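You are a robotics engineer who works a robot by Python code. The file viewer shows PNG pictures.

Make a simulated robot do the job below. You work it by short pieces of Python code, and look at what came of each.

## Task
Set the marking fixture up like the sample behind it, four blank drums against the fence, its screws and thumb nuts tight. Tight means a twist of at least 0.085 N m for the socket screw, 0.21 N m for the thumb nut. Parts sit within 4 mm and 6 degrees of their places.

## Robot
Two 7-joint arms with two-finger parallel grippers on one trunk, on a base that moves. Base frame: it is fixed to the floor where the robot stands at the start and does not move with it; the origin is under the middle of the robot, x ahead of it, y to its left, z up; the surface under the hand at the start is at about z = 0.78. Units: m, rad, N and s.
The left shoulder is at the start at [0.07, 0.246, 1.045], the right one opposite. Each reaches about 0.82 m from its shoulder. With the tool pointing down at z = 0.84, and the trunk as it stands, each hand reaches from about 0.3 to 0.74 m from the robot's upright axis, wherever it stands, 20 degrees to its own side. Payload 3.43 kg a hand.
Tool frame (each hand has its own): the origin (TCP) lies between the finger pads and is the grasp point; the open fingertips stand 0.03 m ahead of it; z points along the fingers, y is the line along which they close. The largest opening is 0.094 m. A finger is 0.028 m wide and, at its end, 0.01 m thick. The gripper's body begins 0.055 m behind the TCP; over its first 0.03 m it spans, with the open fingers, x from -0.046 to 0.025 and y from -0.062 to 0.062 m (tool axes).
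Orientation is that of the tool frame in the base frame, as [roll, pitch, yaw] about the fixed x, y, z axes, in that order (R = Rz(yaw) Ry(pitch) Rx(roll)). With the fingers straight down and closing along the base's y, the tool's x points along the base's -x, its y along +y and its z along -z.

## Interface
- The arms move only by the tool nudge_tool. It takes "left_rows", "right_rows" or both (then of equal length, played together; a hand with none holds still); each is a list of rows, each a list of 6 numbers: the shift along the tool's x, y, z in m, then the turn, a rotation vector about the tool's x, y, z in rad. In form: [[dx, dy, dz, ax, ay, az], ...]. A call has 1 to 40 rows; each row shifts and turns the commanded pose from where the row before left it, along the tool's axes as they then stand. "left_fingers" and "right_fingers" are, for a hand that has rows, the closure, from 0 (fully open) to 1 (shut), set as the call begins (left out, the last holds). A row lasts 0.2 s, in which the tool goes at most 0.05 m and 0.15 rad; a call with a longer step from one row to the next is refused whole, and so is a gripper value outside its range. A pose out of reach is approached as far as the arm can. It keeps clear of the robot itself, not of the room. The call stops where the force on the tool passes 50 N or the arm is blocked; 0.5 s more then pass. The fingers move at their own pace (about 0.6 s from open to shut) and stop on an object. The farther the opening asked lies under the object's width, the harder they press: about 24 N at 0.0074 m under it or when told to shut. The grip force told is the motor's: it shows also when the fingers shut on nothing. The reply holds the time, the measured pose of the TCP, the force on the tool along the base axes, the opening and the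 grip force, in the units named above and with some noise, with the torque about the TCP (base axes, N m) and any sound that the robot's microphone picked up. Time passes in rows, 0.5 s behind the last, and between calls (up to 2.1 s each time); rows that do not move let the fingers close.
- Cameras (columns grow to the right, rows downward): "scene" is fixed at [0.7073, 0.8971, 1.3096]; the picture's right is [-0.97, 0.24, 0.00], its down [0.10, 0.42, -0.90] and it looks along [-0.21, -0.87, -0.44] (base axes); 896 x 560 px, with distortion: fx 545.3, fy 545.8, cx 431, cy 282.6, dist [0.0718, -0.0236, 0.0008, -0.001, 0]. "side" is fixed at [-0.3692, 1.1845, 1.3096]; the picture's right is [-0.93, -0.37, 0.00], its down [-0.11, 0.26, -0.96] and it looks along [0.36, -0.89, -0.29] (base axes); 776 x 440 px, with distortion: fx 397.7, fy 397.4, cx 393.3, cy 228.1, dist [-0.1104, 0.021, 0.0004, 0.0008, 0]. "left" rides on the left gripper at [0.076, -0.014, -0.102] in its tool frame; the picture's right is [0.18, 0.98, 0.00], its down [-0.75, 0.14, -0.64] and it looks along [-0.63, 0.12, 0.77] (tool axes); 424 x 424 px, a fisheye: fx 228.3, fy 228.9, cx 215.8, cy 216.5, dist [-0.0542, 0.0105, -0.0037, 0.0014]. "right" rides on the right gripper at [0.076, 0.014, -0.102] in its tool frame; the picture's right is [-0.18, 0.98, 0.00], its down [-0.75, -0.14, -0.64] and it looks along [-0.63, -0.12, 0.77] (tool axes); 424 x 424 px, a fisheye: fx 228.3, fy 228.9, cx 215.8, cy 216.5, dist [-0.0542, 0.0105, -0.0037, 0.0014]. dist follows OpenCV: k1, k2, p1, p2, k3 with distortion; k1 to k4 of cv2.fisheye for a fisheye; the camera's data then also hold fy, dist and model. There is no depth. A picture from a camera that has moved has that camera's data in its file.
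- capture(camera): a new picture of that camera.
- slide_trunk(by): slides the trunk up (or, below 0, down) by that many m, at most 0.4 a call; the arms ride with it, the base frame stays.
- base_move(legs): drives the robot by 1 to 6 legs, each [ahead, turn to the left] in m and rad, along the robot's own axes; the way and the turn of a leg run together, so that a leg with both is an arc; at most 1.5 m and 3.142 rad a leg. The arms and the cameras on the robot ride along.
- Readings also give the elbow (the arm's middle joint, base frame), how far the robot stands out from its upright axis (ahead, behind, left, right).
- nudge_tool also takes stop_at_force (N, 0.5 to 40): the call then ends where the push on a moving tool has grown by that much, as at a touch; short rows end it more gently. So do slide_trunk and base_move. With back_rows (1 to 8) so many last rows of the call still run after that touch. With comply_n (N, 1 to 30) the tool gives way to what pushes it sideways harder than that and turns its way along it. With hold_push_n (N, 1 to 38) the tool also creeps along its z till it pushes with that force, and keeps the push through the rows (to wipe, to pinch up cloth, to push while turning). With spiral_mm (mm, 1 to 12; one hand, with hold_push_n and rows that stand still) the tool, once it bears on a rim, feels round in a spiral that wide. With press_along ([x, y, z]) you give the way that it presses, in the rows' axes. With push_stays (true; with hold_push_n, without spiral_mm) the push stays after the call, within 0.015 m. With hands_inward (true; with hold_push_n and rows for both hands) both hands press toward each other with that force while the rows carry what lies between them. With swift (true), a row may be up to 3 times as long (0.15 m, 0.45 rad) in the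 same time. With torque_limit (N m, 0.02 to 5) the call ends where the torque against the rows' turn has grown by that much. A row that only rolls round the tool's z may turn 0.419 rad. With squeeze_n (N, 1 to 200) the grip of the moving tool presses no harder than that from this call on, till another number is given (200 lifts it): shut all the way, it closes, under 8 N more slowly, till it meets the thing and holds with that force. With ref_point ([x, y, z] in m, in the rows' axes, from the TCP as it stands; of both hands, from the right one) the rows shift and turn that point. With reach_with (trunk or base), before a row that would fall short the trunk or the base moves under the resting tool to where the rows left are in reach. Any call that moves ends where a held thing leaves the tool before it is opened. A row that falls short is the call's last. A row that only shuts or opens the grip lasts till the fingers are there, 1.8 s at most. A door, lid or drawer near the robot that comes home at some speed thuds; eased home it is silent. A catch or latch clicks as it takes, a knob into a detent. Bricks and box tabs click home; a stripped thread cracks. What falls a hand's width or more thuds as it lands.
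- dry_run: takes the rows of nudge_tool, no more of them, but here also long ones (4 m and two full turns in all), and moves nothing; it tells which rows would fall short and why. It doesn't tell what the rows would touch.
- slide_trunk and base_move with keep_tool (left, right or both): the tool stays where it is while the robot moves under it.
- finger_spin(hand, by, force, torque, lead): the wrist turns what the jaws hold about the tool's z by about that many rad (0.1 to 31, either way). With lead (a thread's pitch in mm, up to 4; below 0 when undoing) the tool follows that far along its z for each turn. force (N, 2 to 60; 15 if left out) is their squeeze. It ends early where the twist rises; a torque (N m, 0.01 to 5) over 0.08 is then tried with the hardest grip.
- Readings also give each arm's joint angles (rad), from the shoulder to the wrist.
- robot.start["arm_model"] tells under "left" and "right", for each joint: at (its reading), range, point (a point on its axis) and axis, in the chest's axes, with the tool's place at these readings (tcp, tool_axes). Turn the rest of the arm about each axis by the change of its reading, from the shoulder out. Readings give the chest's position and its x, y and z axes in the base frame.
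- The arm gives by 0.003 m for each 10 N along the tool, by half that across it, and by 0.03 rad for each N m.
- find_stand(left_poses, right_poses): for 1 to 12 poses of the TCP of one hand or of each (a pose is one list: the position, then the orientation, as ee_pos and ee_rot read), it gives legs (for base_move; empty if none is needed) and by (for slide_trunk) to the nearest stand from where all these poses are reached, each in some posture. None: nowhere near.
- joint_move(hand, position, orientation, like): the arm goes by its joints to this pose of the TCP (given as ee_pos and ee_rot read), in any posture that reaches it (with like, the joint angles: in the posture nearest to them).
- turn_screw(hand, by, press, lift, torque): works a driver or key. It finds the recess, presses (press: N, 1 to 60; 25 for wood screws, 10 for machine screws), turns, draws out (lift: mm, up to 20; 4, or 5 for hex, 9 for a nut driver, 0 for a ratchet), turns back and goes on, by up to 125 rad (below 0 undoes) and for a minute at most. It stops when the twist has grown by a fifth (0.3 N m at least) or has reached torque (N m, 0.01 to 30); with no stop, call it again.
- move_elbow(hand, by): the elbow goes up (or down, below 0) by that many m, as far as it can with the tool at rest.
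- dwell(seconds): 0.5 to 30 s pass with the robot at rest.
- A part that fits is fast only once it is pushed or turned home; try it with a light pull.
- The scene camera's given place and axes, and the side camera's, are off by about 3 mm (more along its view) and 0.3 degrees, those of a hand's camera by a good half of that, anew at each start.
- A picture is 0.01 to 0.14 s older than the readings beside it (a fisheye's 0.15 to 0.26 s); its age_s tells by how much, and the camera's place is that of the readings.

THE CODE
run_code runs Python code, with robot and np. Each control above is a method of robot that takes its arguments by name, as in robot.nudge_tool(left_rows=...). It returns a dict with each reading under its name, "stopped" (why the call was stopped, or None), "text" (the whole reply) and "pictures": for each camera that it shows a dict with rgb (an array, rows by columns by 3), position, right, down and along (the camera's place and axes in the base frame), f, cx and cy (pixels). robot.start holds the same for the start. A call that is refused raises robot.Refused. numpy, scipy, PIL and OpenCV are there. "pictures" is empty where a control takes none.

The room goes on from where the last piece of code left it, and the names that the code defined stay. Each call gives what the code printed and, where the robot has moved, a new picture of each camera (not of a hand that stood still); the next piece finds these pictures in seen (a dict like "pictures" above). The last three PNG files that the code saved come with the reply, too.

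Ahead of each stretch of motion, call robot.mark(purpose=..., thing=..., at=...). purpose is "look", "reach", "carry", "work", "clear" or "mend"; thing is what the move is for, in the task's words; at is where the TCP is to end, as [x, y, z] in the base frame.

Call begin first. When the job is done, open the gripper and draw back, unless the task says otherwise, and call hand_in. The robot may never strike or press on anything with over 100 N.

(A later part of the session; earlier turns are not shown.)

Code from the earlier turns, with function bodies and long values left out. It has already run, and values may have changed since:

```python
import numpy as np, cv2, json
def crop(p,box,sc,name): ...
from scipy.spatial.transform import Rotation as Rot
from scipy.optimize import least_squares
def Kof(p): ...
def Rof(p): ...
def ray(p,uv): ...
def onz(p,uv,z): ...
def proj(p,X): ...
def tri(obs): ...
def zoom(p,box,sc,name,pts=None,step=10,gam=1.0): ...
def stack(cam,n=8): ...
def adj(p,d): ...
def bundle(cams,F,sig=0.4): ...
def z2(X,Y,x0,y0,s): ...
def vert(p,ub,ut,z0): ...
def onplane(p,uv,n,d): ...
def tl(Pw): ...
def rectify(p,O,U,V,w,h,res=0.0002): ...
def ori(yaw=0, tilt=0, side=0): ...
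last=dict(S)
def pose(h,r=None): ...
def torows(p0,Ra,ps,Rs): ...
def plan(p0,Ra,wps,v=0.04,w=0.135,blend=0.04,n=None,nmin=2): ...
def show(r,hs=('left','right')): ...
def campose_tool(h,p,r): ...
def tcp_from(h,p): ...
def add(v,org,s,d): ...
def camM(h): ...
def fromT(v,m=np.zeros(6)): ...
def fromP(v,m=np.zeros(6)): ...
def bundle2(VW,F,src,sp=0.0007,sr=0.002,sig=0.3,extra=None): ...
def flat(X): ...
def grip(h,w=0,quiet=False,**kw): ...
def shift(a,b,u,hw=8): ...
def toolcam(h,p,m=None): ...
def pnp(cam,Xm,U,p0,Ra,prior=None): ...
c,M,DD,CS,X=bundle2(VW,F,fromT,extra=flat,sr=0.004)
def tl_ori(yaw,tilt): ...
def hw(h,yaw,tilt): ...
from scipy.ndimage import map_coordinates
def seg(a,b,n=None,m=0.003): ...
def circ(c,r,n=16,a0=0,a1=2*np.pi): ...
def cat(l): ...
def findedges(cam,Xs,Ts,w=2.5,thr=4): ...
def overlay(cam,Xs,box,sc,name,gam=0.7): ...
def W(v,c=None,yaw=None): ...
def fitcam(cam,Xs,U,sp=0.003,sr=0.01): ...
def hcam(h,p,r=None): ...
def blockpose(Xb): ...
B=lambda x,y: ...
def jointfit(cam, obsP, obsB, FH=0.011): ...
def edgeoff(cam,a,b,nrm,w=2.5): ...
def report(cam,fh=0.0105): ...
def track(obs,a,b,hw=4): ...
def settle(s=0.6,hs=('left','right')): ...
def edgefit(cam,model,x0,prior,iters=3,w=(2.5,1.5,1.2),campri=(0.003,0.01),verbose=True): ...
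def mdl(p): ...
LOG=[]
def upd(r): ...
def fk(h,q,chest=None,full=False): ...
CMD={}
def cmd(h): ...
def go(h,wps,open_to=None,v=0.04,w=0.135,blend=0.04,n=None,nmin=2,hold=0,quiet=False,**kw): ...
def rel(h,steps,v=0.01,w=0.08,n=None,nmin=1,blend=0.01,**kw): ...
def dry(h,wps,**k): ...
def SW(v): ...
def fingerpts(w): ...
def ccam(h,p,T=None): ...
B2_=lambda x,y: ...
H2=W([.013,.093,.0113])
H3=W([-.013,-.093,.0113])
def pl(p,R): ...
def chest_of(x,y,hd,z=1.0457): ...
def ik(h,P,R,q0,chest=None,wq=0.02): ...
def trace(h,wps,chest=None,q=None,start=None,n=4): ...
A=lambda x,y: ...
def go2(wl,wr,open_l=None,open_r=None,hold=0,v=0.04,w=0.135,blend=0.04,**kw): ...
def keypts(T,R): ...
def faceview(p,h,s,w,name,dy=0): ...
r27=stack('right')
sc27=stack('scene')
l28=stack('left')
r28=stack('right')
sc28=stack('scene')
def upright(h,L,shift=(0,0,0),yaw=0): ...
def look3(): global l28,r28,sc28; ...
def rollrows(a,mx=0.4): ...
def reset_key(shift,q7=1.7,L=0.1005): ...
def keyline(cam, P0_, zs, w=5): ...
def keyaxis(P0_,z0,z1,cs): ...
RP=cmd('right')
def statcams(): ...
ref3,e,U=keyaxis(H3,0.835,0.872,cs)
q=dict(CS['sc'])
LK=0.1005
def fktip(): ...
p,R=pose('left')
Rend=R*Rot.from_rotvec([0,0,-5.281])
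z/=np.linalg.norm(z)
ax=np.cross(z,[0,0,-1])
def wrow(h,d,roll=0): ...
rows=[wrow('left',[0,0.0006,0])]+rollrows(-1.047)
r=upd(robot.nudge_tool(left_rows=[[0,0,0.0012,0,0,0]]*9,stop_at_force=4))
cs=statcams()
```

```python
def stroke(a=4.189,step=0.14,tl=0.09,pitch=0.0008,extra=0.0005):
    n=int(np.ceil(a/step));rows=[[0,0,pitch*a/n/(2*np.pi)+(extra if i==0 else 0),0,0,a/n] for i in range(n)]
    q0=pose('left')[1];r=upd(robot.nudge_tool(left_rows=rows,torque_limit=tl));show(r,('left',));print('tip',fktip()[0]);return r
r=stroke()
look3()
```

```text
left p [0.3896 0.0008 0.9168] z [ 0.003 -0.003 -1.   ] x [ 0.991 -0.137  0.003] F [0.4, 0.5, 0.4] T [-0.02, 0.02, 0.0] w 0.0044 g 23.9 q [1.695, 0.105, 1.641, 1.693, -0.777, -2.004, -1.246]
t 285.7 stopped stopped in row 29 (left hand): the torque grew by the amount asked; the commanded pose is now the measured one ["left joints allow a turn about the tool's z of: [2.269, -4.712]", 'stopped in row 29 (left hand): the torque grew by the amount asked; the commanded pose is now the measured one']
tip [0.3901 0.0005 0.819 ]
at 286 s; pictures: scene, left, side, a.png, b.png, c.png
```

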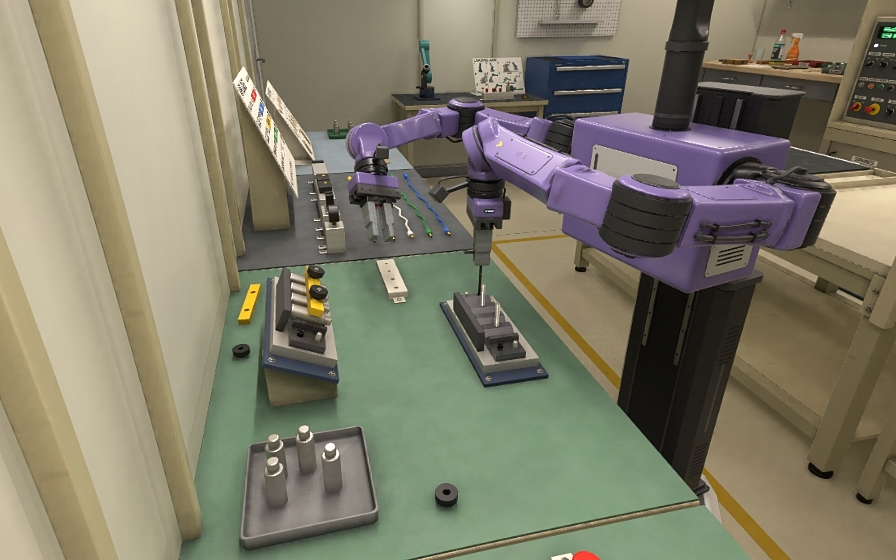

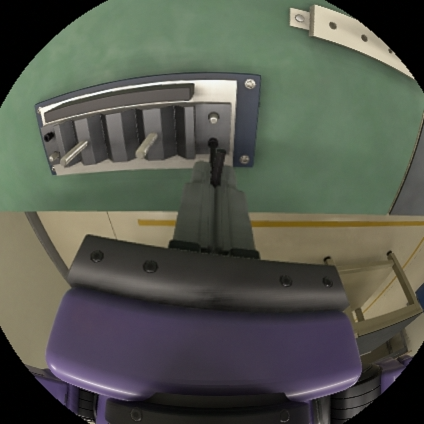

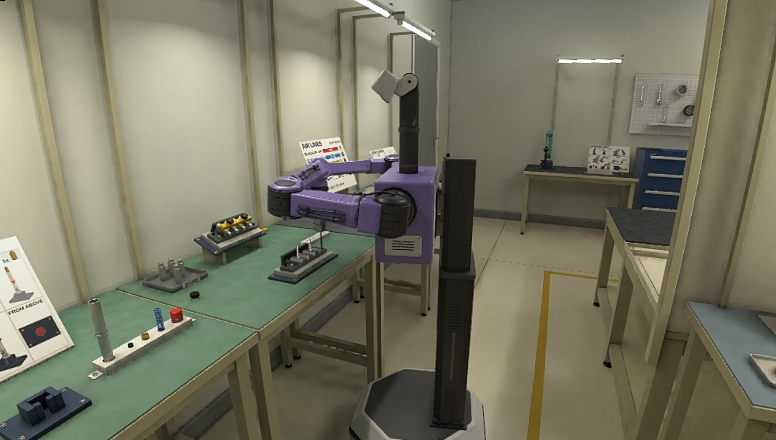

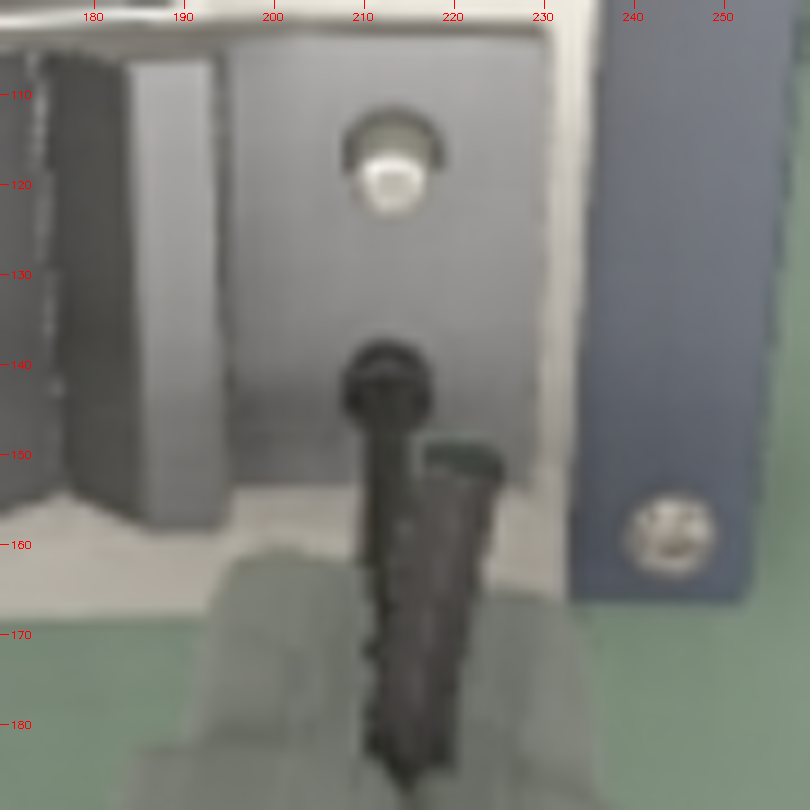

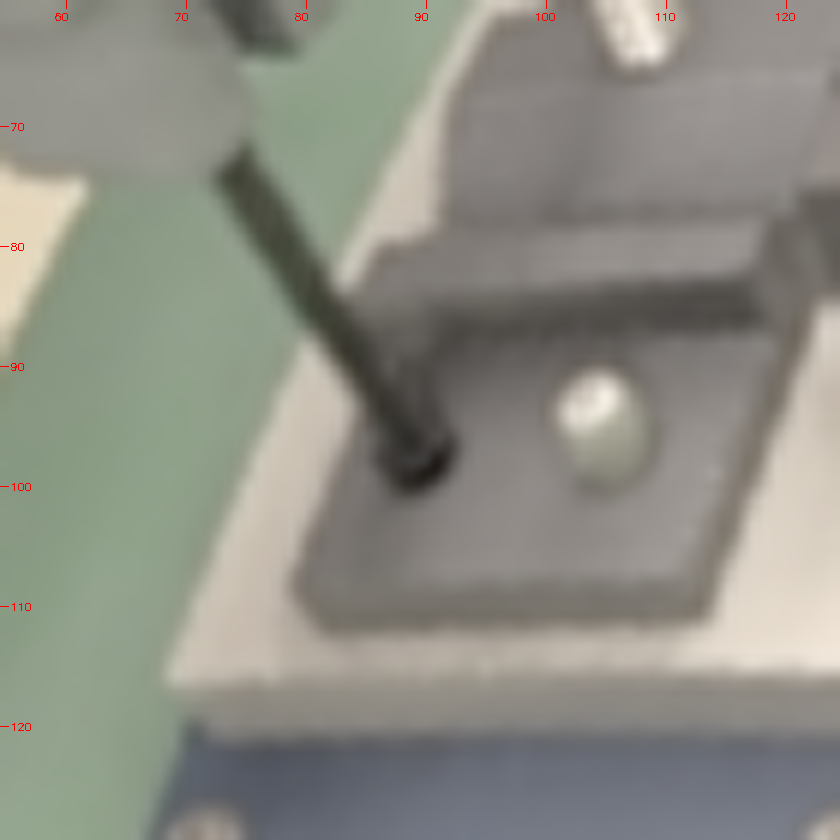

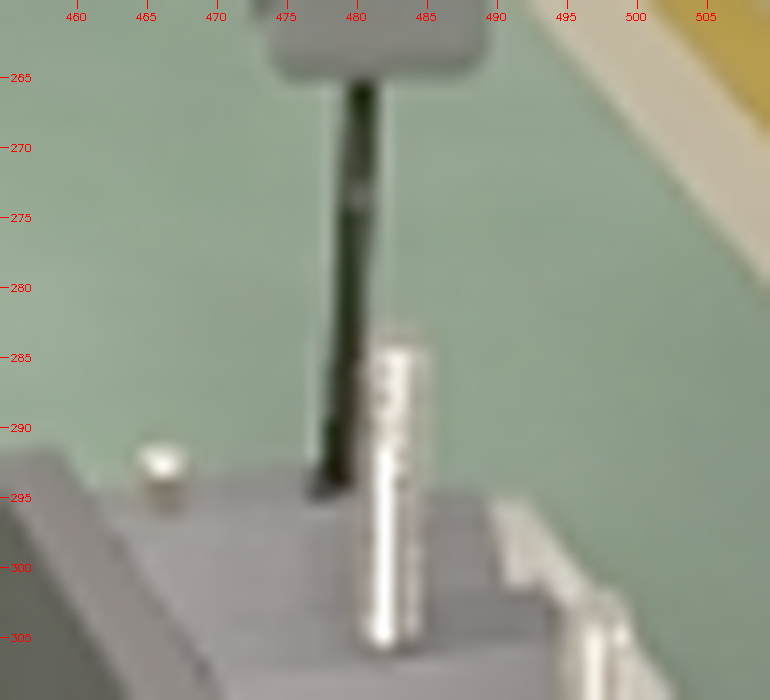

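```python
def yawof(h): x=pose(h)[1].apply([1,0,0]);return np.arctan2(x[1],x[0])
def tighten(h,goal,step=0.03,nmax=12,lim=0.3):
    y0=yawof(h)
    for i in range(nmax):
        r=upd(robot.nudge_tool(**{h+'_rows':[[0,0,0,0,0,step]]+[[0.]*6]*3},torque_limit=lim))
        T=r[h+'_torque'][2];print(i,'turn %.3f'%(((y0-yawof(h)+np.pi)%(2*np.pi))-np.pi),'T',r[h+'_torque'],'F',r[h+'_ft_force'],'w',r[h+'_width'],r['stopped'],[l for l in r['text'].split('\n') if 'sound' in l or 'crack' in l])
        if T>=goal or r['stopped']: break
    return r
r=tighten('left',0.14,step=0.04)
```

```text
0 turn 0.037 T [0.07, 0.0, -0.02] F [0.2, 1.0, 1.2] w 0.0044 None []
1 turn 0.080 T [-0.08, 0.04, 0.11] F [-0.9, -1.9, -0.3] w 0.0044 None []
2 turn 0.117 T [0.04, 0.01, 0.08] F [-0.4, -0.5, 0.5] w 0.0044 None []
3 turn 0.158 T [-0.02, -0.03, 0.1] F [1.2, -0.8, -0.2] w 0.0044 None []
4 turn 0.197 T [-0.06, -0.04, 0.1] F [0.1, -1.4, -2.6] w 0.0044 None []
5 turn 0.238 T [-0.05, -0.11, 0.07] F [0.9, 0.2, 0.9] w 0.0044 None []
6 turn 0.276 T [0.0, 0.03, 0.11] F [0.1, -0.3, -2.4] w 0.0044 None []
7 turn 0.319 T [-0.1, -0.09, 0.08] F [1.2, -1.8, -0.3] w 0.0044 None []
8 turn 0.357 T [-0.04, 0.03, 0.15] F [-0.2, -0.5, 0.5] w 0.0044 None []
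at 294 s; pictures: scene, left, side
```

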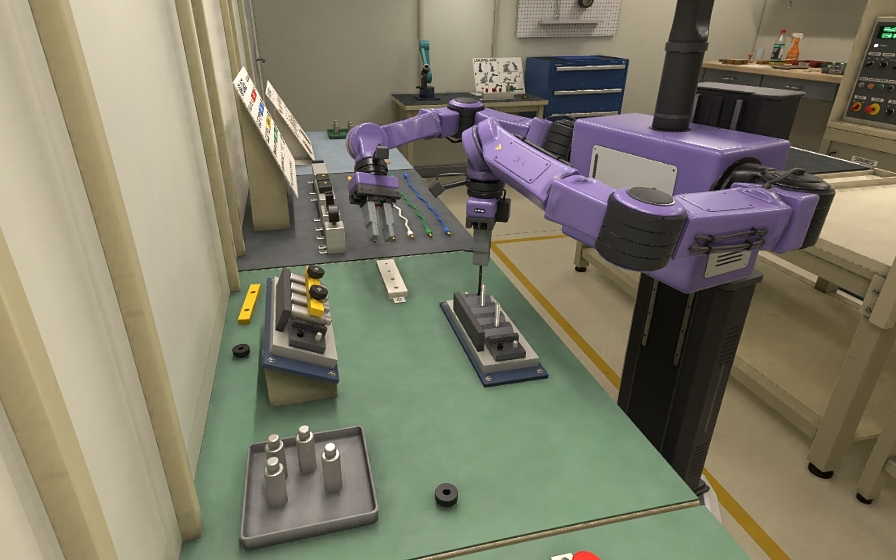

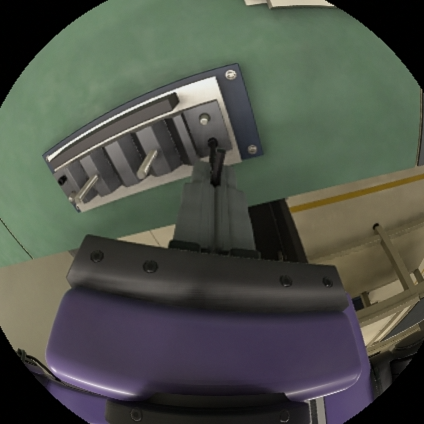

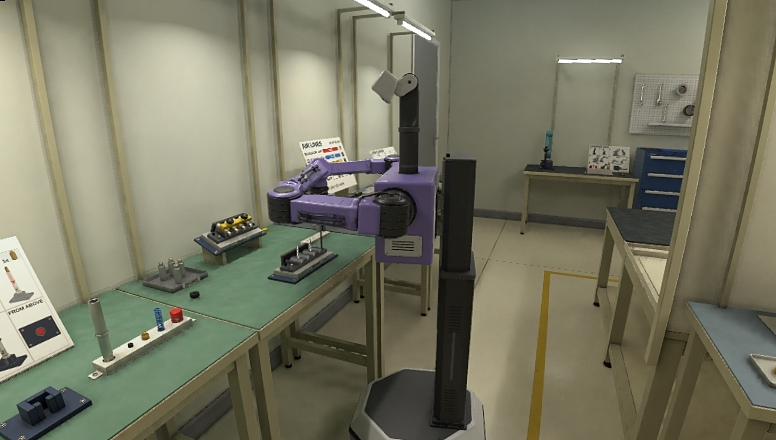

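```python
def rdT(h,n=3):
    Ts=[];Fs=[]
    for i in range(n):
        r=upd(robot.dwell(seconds=0.5));Ts.append(r[h+'_torque']);Fs.append(r[h+'_ft_force'])
    print('T',np.array(Ts)[:,2],np.mean(Ts,0),'F',np.mean(Fs,0),'w',r[h+'_width']);return np.mean(Ts,0)[2]
y0=yawof('left')
r=upd(robot.nudge_tool(left_rows=[[0,0,0.0001,0,0,0.04]]*8+[[0.]*6]*2,torque_limit=0.15));show(r,('left',));print(y0-yawof('left'))
rdT('left')
look3()
```

```text
left p [0.39   0.0007 0.9167] z [-0. -0. -1.] x [ 0.686 -0.728  0.   ] F [0.0, -0.2, 0.6] T [-0.01, 0.08, 0.14] w 0.0044 g 24.0 q [1.571, 0.087, 1.747, 1.689, -0.791, -2.169, -1.824]
t 297.7 stopped None ["left joints allow a turn about the tool's z of: [1.571, -5.411]"]
0.32100000000000006
T [0.11 0.06 0.11] [-0.0033  0.0433  0.0933] F [-0.7 -0.1  0.3] w 0.0044
at 299 s; pictures: scene, left, side, a.png, b.png, c.png
```

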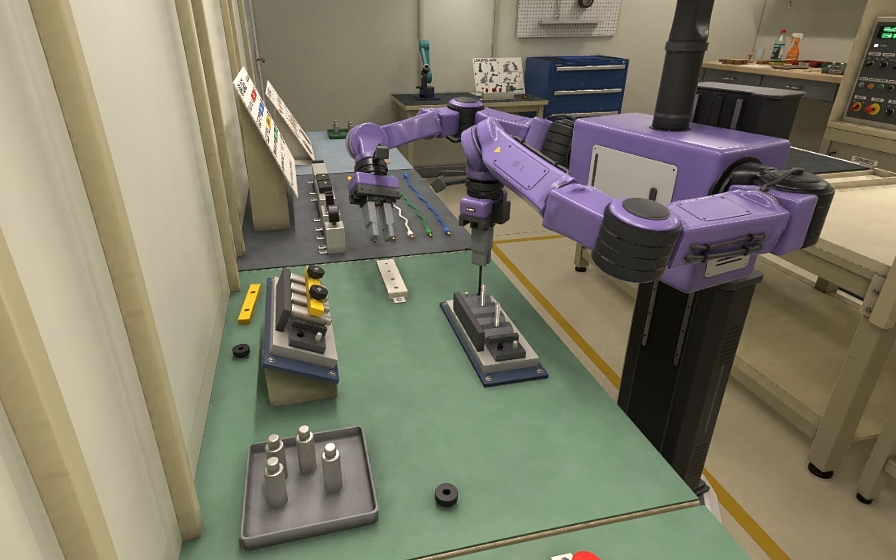

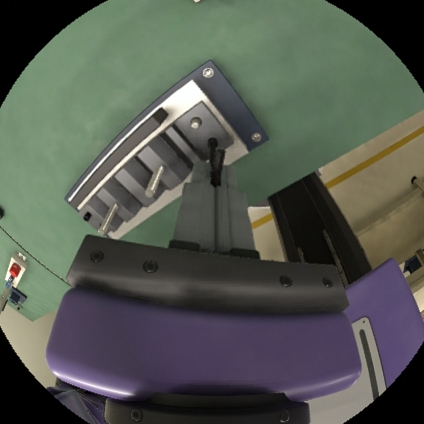

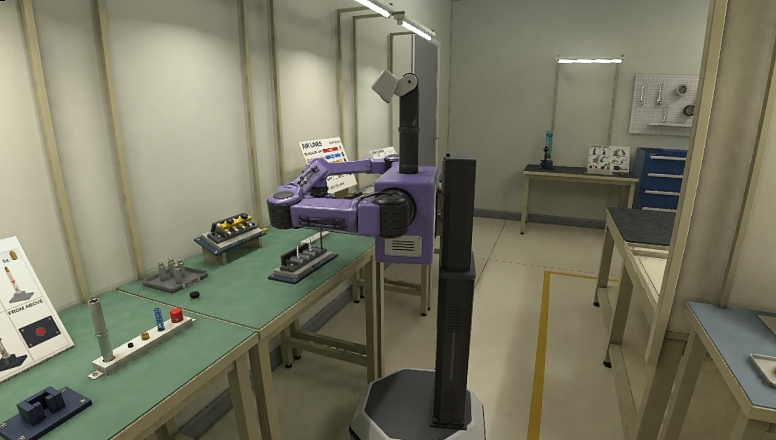

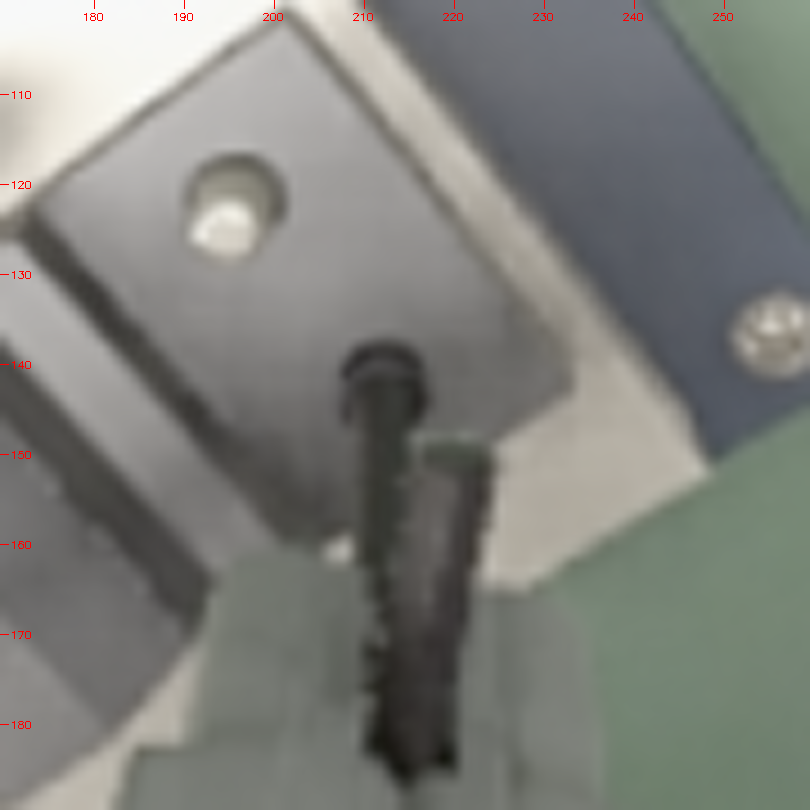

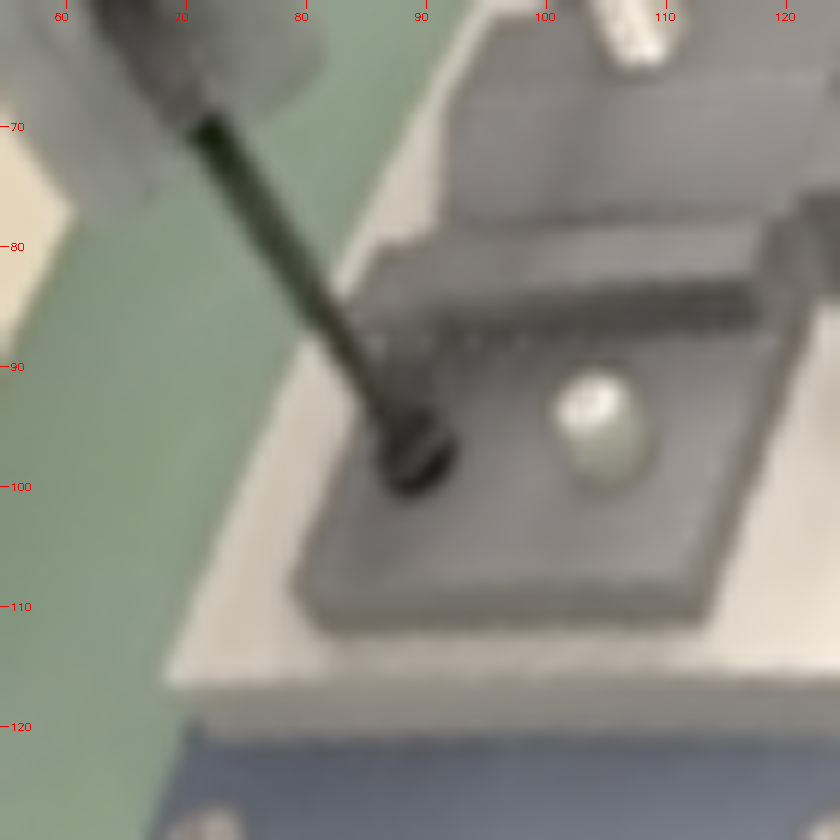

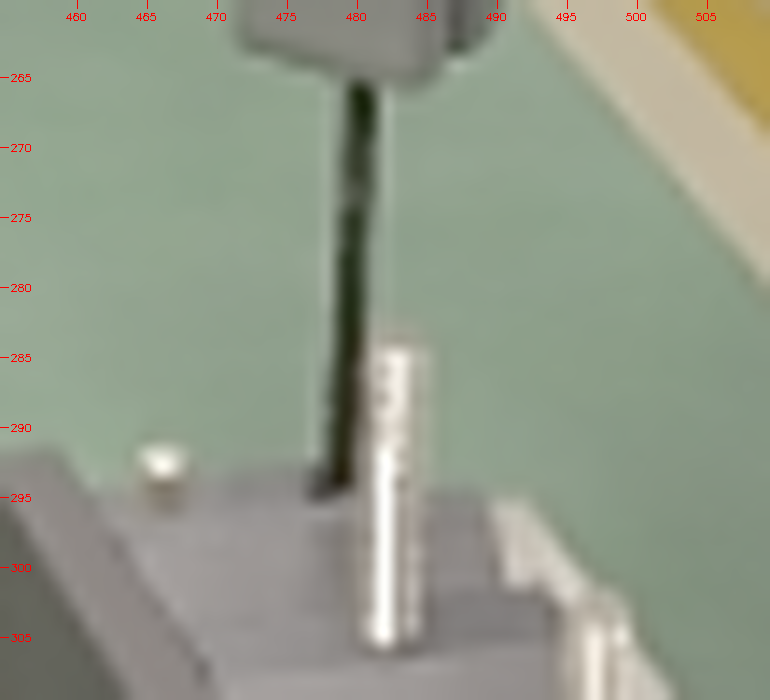

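```python
t0=rdT('left',6)
r=upd(robot.nudge_tool(left_rows=[[0,0,0.0001,0,0,0.05]]*8+[[0.]*6]*2,torque_limit=0.12));show(r,('left',))
t1=rdT('left',8)
```

```text
T [ 0.1   0.07 -0.01  0.02  0.06  0.04] [-0.0217  0.0283  0.0467] F [-0.5    -0.1167  0.15  ] w 0.0044
left p [0.3903 0.002  0.9169] z [-0.004 -0.004 -1.   ] x [ 0.666 -0.746  0.001] F [0.6, 0.8, -0.1] T [0.06, 0.04, 0.03] w 0.0044 g 23.8 q [1.564, 0.086, 1.761, 1.686, -0.782, -2.189, -1.841]
t 303.2 stopped stopped in row 3 (left hand): the torque grew by the amount asked; the commanded pose is now the measured one ["left joints allow a turn about the tool's z of: [1.571, -5.411]", 'stopped in row 3 (left hand): the torque grew by the amount asked; the commanded pose is now the measured one']
T [ 0.05  0.02  0.02  0.    0.   -0.02  0.05  0.02] [0.0375 0.0413 0.0175] F [-0.5125  0.1625  0.25  ] w 0.0044
at 307 s; pictures: scene, side
```

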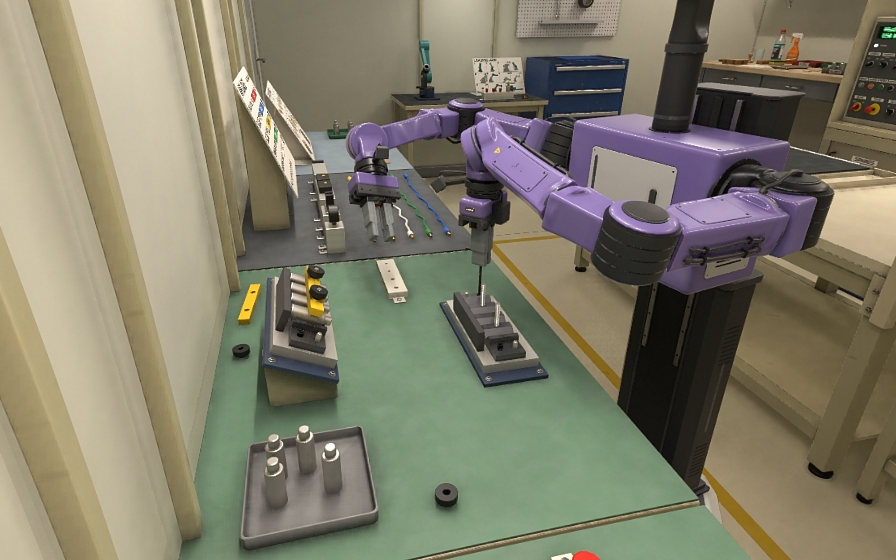

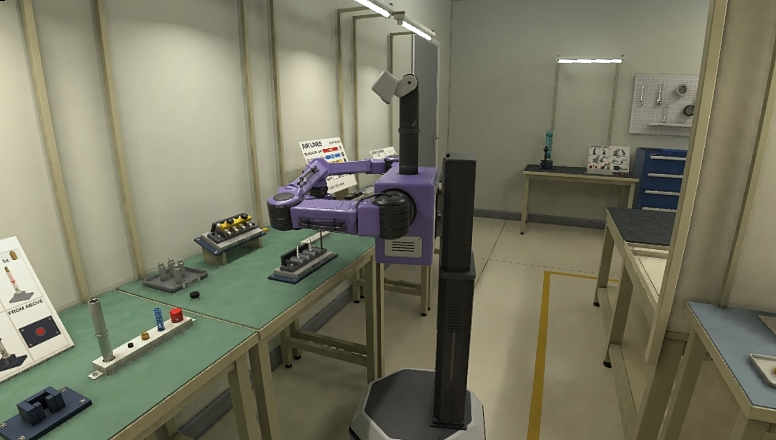

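```python
CMD.pop('left',None);P,R_=fk('left',last['left_joint angles'],(np.array([0.0,-0.0008,1.045]),Rot.from_euler('z',0.2303)));print(P,pose('left')[0])
CMD['left']=(np.array([0.3897,0.0004,0.9168]),pose('left')[1])
psi=np.degrees(yawof('left'))+180;print(psi)
robot.mark(purpose='carry',thing='hex key to the second socket screw',at=[H2[0],H2[1]+0.0015,0.93])
r=go('left',[([0.3897,0.0004,0.928],ori(psi+1.5))],v=0.005,quiet=True,nmin=3)
wps=[([0.3897,0.0004,0.985],ori(psi+45)),([0.403,0.093,0.992],ori(psi+130)),([H2[0],H2[1]+0.0015,0.985],ori(psi+215)),([H2[0],H2[1]+0.0015,0.930],ori(45))]
try:
    r=go('left',wps,w=0.3,blend=0.02,hold=3)
except robot.Refused as e:
    print('refused',e);r=go('left',wps,blend=0.02,hold=3)
def look2():
    global l28,r28,sc28
    l28=stack('left');r28=stack('right');sc28=stack('scene')
    zoom(l28,(170,100,260,190),9,'a.png',gam=0.6)
    u=proj(ccam('right',r28,RP),H2).astype(int);zoom(r28,(u[0]-30,max(0,u[1]-30),u[0]+30,u[1]+20),12,'b.png',gam=0.6)
    zoom(sc28,(475,305,530,360),14,'c.png',gam=0.6,step=5)
look2()
```

```text
[0.3901 0.0006 0.9219] [0.3903 0.0019 0.9168]
131.7569536499847
refused row 2 steps farther than a row can; nothing moved
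left p [0.4166 0.1872 0.9307] z [ 0.01 -0.   -1.  ] x [-0.709 -0.705 -0.007] F [-0.3, 0.0, 0.2] T [0.02, -0.03, -0.01] w 0.0044 g 24.1 q [2.618, 0.22, 0.632, 1.885, -0.244, -1.169, 1.693]
t 317.3 stopped None ["left joints allow a turn about the tool's z of: [6.109, -1.92]"]
at 317 s; pictures: scene, left, side, a.png, b.png, c.png
```

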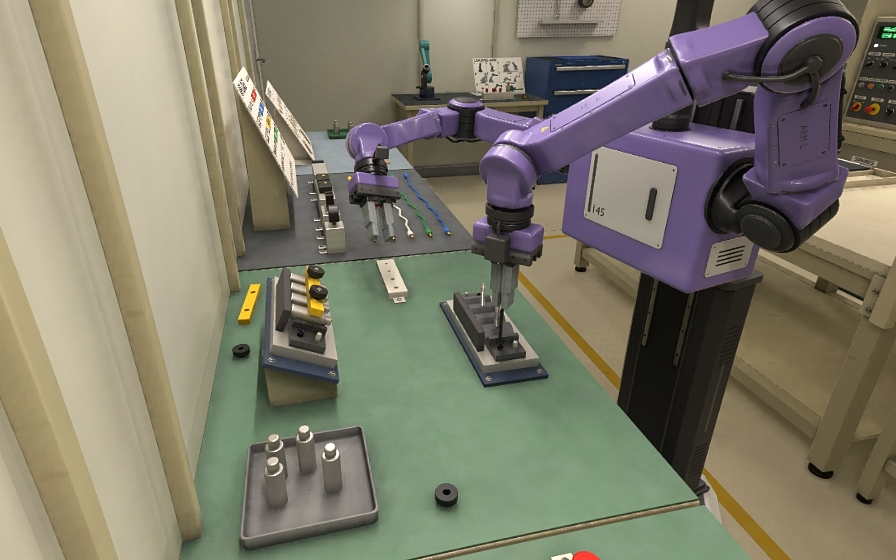

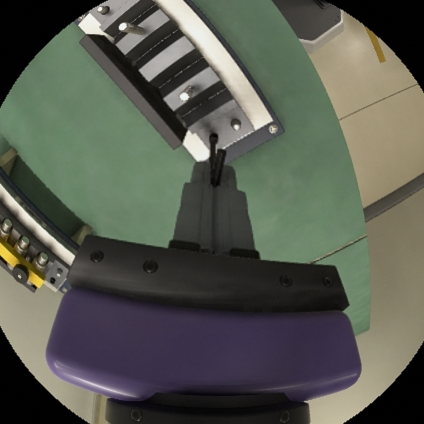

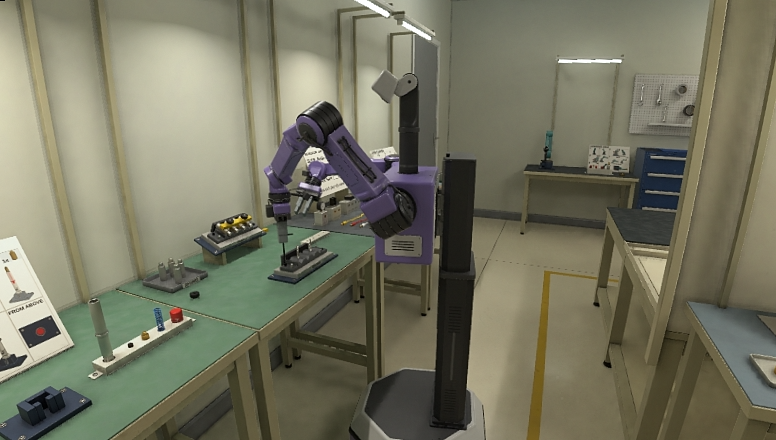

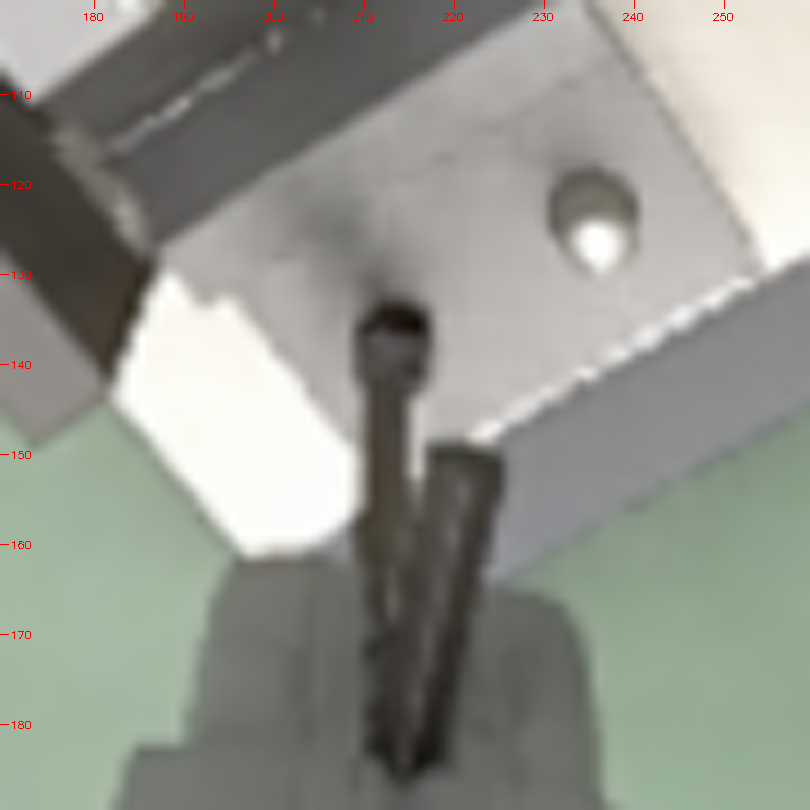

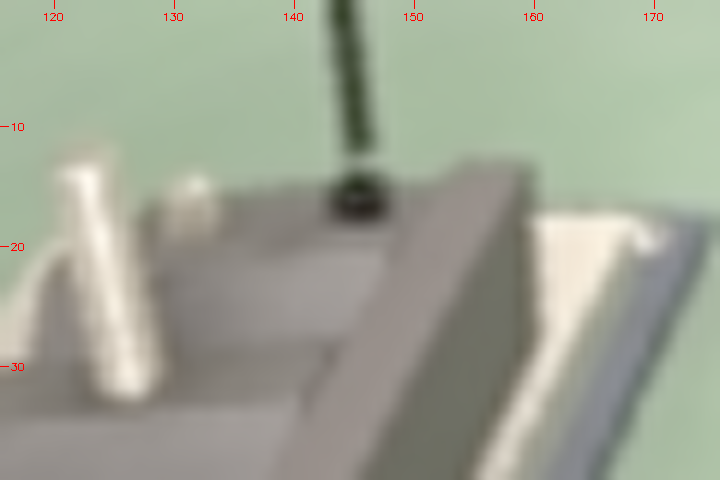

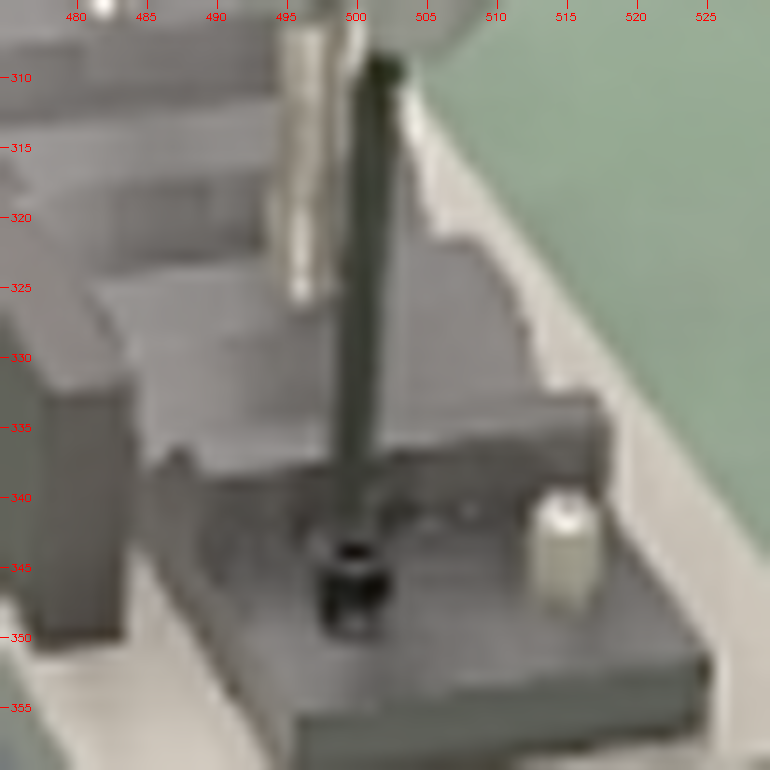

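```python
robot.mark(purpose='work',thing='second socket screw',at=[float(H2[0]),float(H2[1])+0.0015,0.917])
p,R=pose('left');z=R.apply([0,0,1]);R2=Rot.from_rotvec(np.cross(z,[0,0,-1]))*R
rows=torows(p,R,[p+z*LK+[0,0,LK]+np.array([-0.0005,0.0002,-0.002])],[R2])+[[0.]*6]
r=upd(robot.nudge_tool(left_rows=rows));CMD.pop('left',None);t_h=fktip()[0];print(t_h)
r=upd(robot.nudge_tool(left_rows=[[0,0,0.0012,0,0,0]]*10,stop_at_force=4));show(r,('left',));print(fktip()[0])
look2()
```

```text
[0.4172 0.1864 0.8309]
left p [0.4181 0.1871 0.9237] z [-0.009  0.006 -1.   ] x [-0.708 -0.706  0.002] F [-0.7, -0.1, 1.0] T [0.04, 0.0, -0.01] w 0.0044 g 23.8 q [2.601, 0.204, 0.628, 1.873, -0.237, -1.173, 1.691]
t 320.1 stopped stopped in row 8 (left hand): the force on the tool changed by as much as was asked; the commanded pose now lies on the row's line, as far along as the tool got ["left joints allow a turn about the tool's z of: [6.109, -1.92]", "stopped in row 8 (left hand): the force on the tool changed by as much as was asked; the commanded pose now lies on the row's line, as far along as the tool got"]
[0.416  0.1858 0.8254]
at 320 s; pictures: scene, left, side, a.png, b.png, c.png
```

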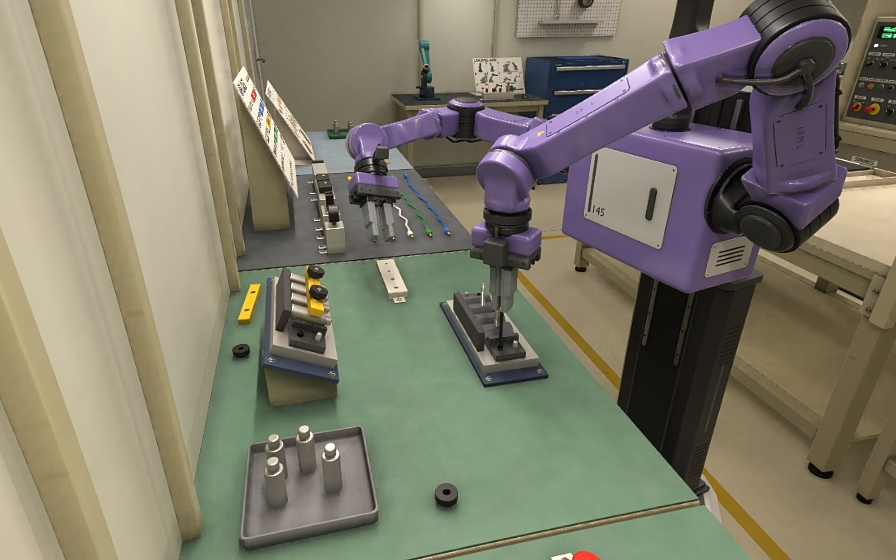

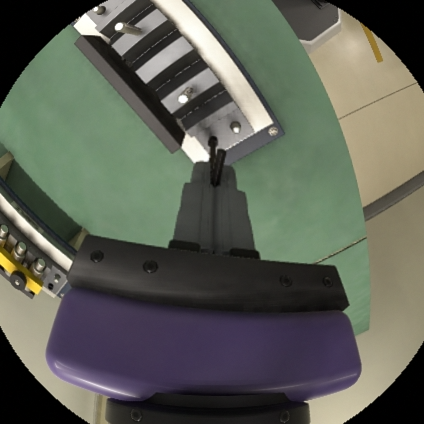

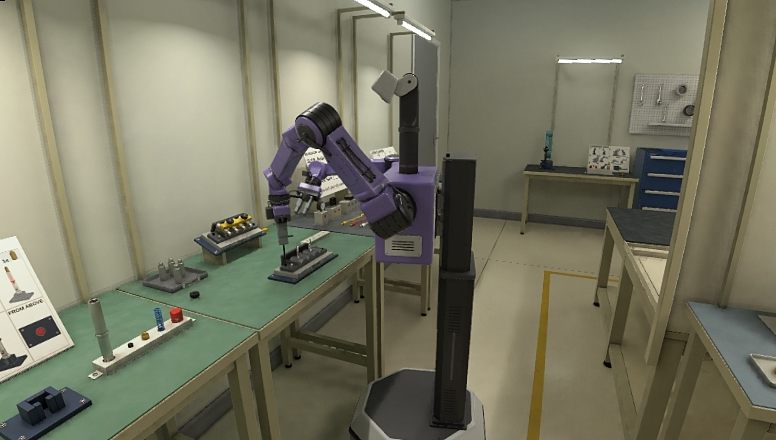

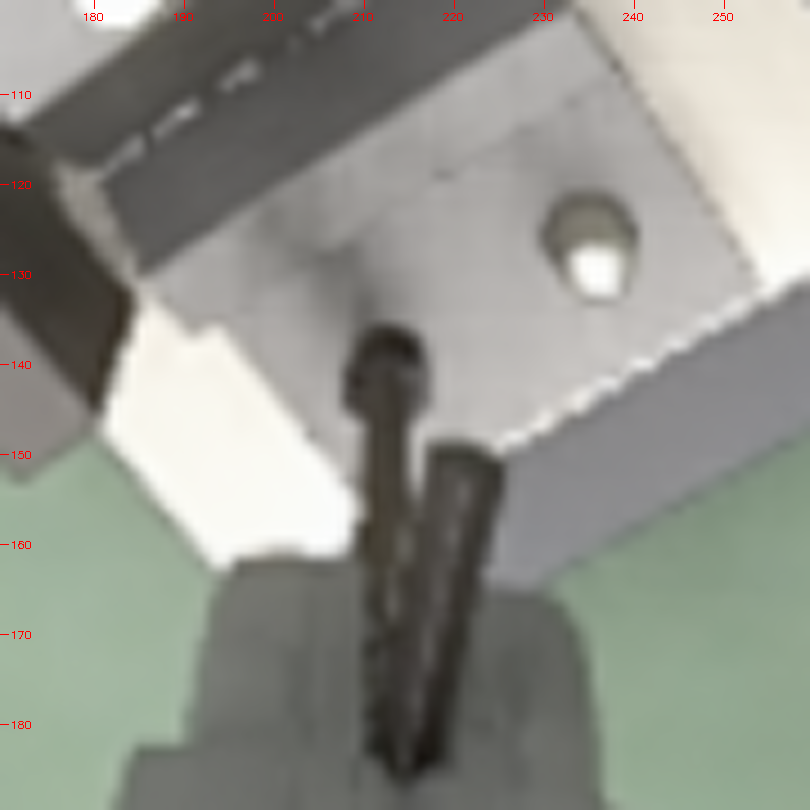

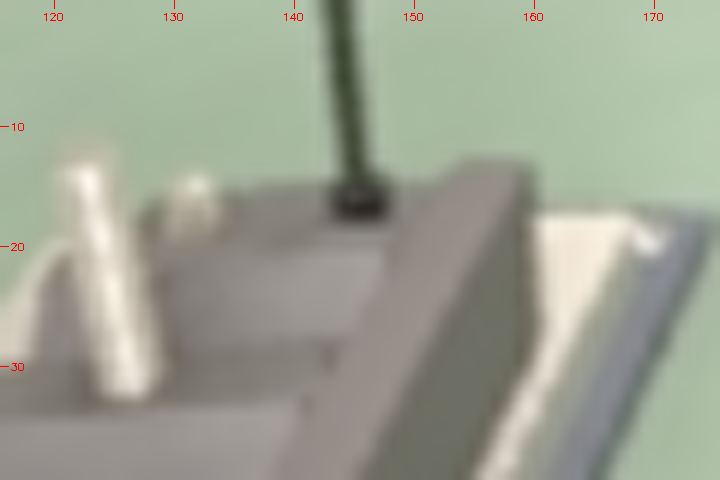

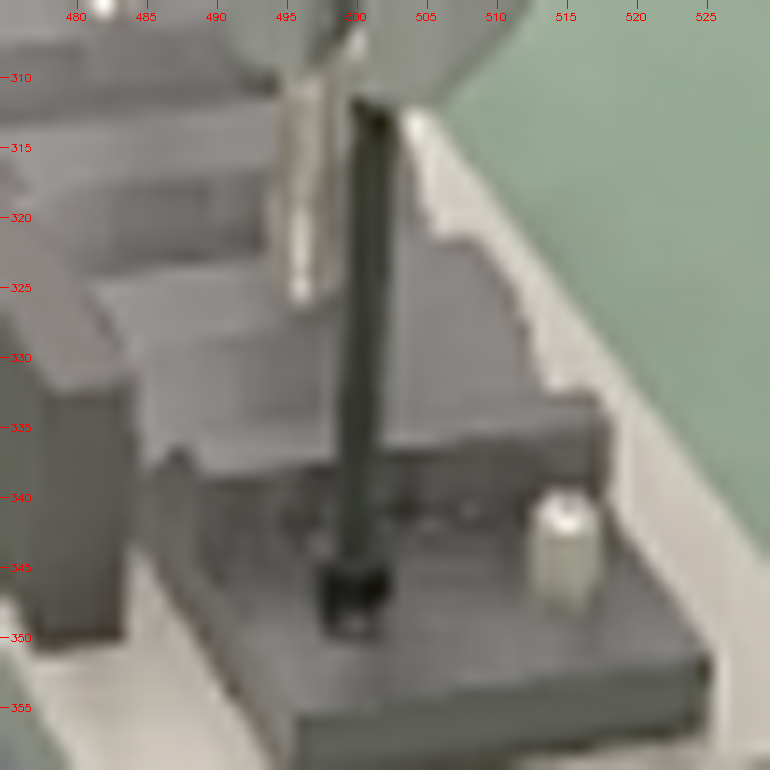

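```python
rows=[[0,0,0,0,0,0.08]]*15+[[0,0,0,0,0,0.2]]*14+[[0,0,0,0,0,0.1]]
r=upd(robot.nudge_tool(left_rows=rows,hold_push_n=4,torque_limit=0.12));show(r,('left',));print(fktip()[0])
look2()
```

```text
left p [0.4159 0.188  0.9204] z [-0.006  0.004 -1.   ] x [ 0.985 -0.17  -0.007] F [-0.4, 0.2, 3.9] T [0.02, 0.0, -0.02] w 0.0044 g 24.1 q [1.981, 0.609, 1.318, 1.88, -0.703, -1.77, -1.784]
t 326.7 stopped None ["left joints allow a turn about the tool's z of: [1.92, -5.76]"]
[0.4164 0.1864 0.8222]
at 327 s; pictures: scene, left, side, a.png, b.png, c.png
```

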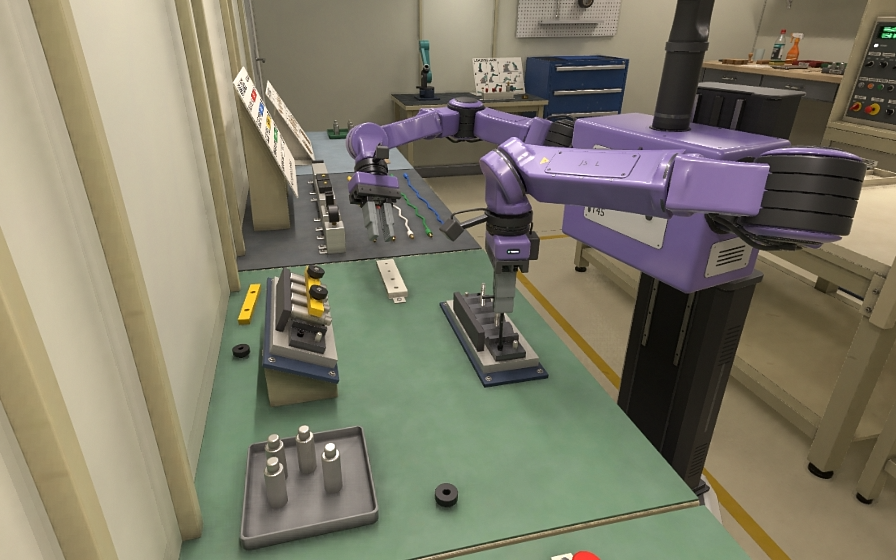

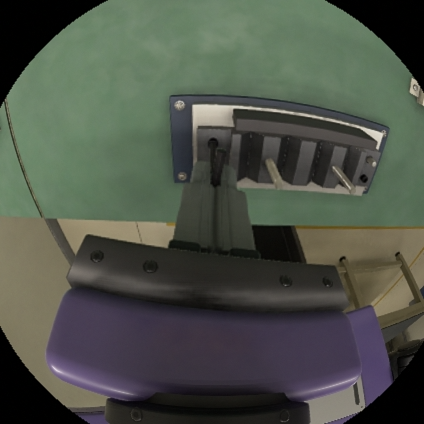

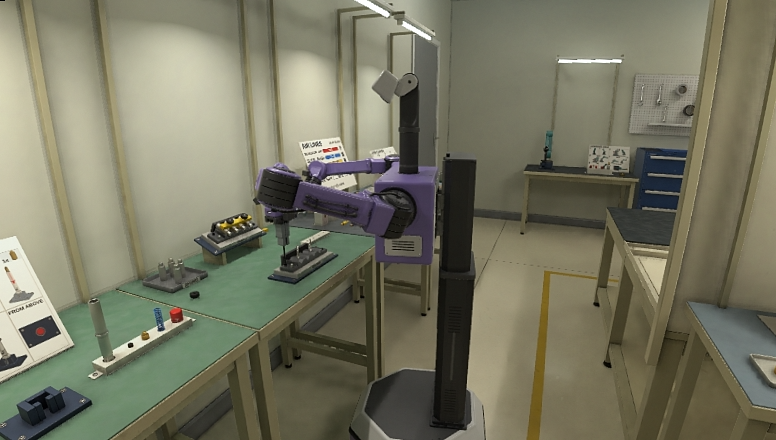

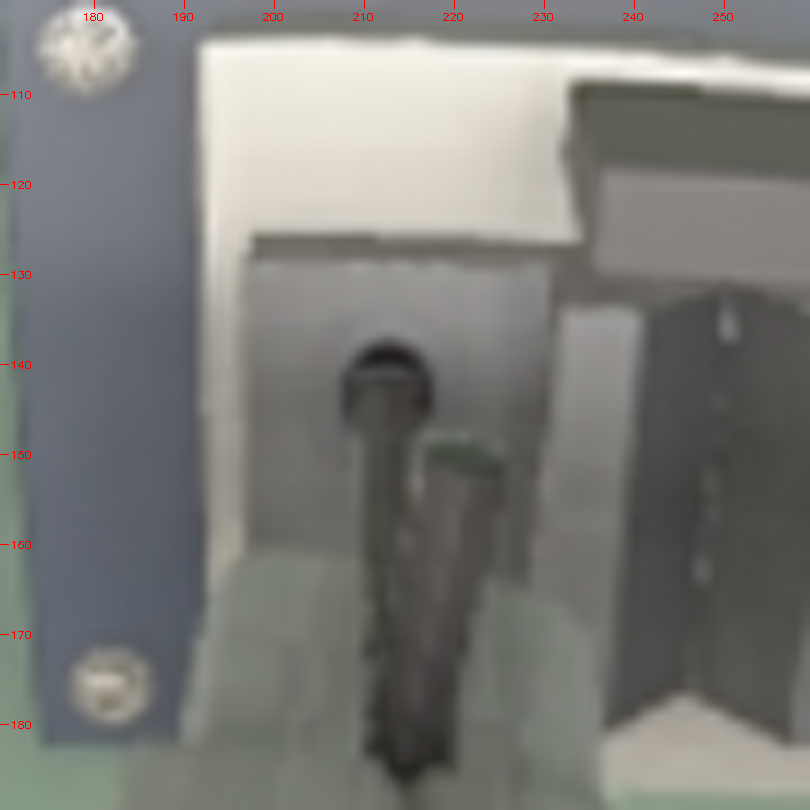

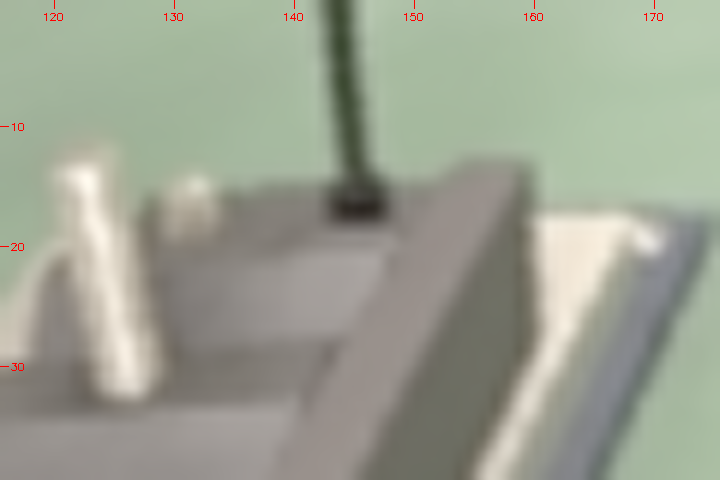

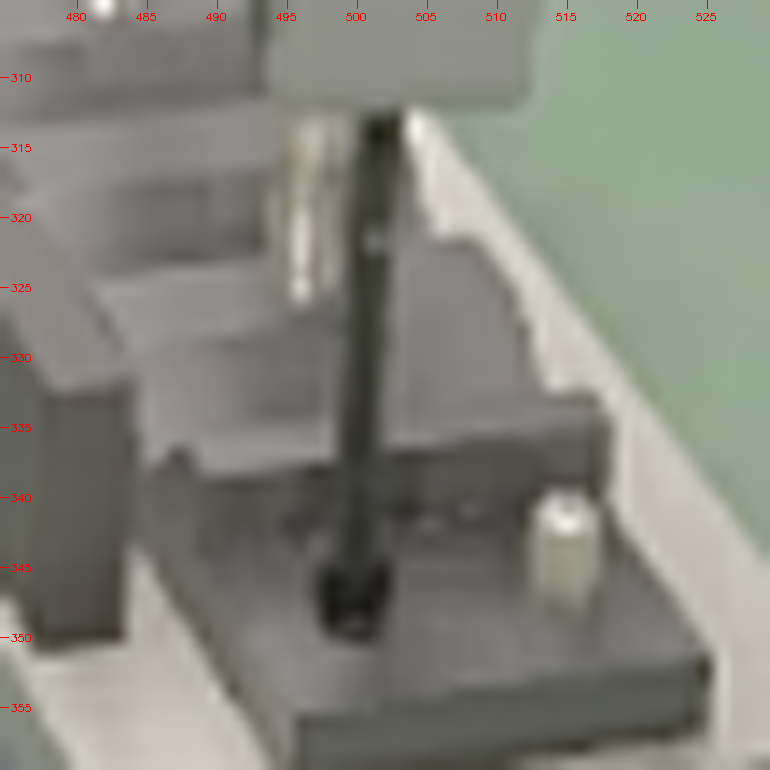

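```python
def cycle(back,fwd,step):
    rows=[[0,0,-0.004,0,0,-0.012],[0,0,-0.004,0,0,-0.012],[0.]*6]+rollrows(-back)+[[0.]*6,[0,0,0.003,0,0,0],[0,0,0.002,0,0,0],[0,0,0.0015,0,0,0]]
    r=upd(robot.nudge_tool(left_rows=rows))
    print(' seat',fktip()[0],r['left_ft_force'],'q7',r['left_joint angles'][6],r['stopped'],'short' if 'out of reach' in r['text'] else '')
    if r['stopped']: return r
    n=int(np.ceil((fwd-0.2)/step));rows=[[0,0,0,0,0,0.06],[0,0,0,0,0,0.14]]+[[0,0,0,0,0,(fwd-0.2)/n]]*n
    r=upd(robot.nudge_tool(left_rows=rows,hold_push_n=4,torque_limit=0.1))
    print(' end ',fktip()[0],r['left_ft_force'],r['left_torque'],'q7',r['left_joint angles'][6],'elb',r['left_elbow'][2],r['stopped'],'short' if 'out of reach' in r['text'] else '');return r
r=cycle(4.189,4.7,0.3)
if not r['stopped']: r=cycle(5.236,5.26,0.3)
look2()
```

```text
seat [0.4157 0.1863 0.8245] [2.1, -0.3, 1.4] q7 1.538 None 
 end  [0.4164 0.1862 0.8216] [0.1, -2.5, 2.8] [-0.13, -0.16, 0.02] q7 -2.302 elb 1.1432 None 
 seat [0.4159 0.1857 0.8207] [0.8, -0.6, 0.5] q7 1.911 None 
 end  [0.4168 0.1862 0.8197] [0.5, -2.1, 4.1] [-0.11, -0.09, -0.02] q7 -2.32 elb 1.1447 None
at 344 s; pictures: scene, left, side, a.png, b.png, c.png
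```

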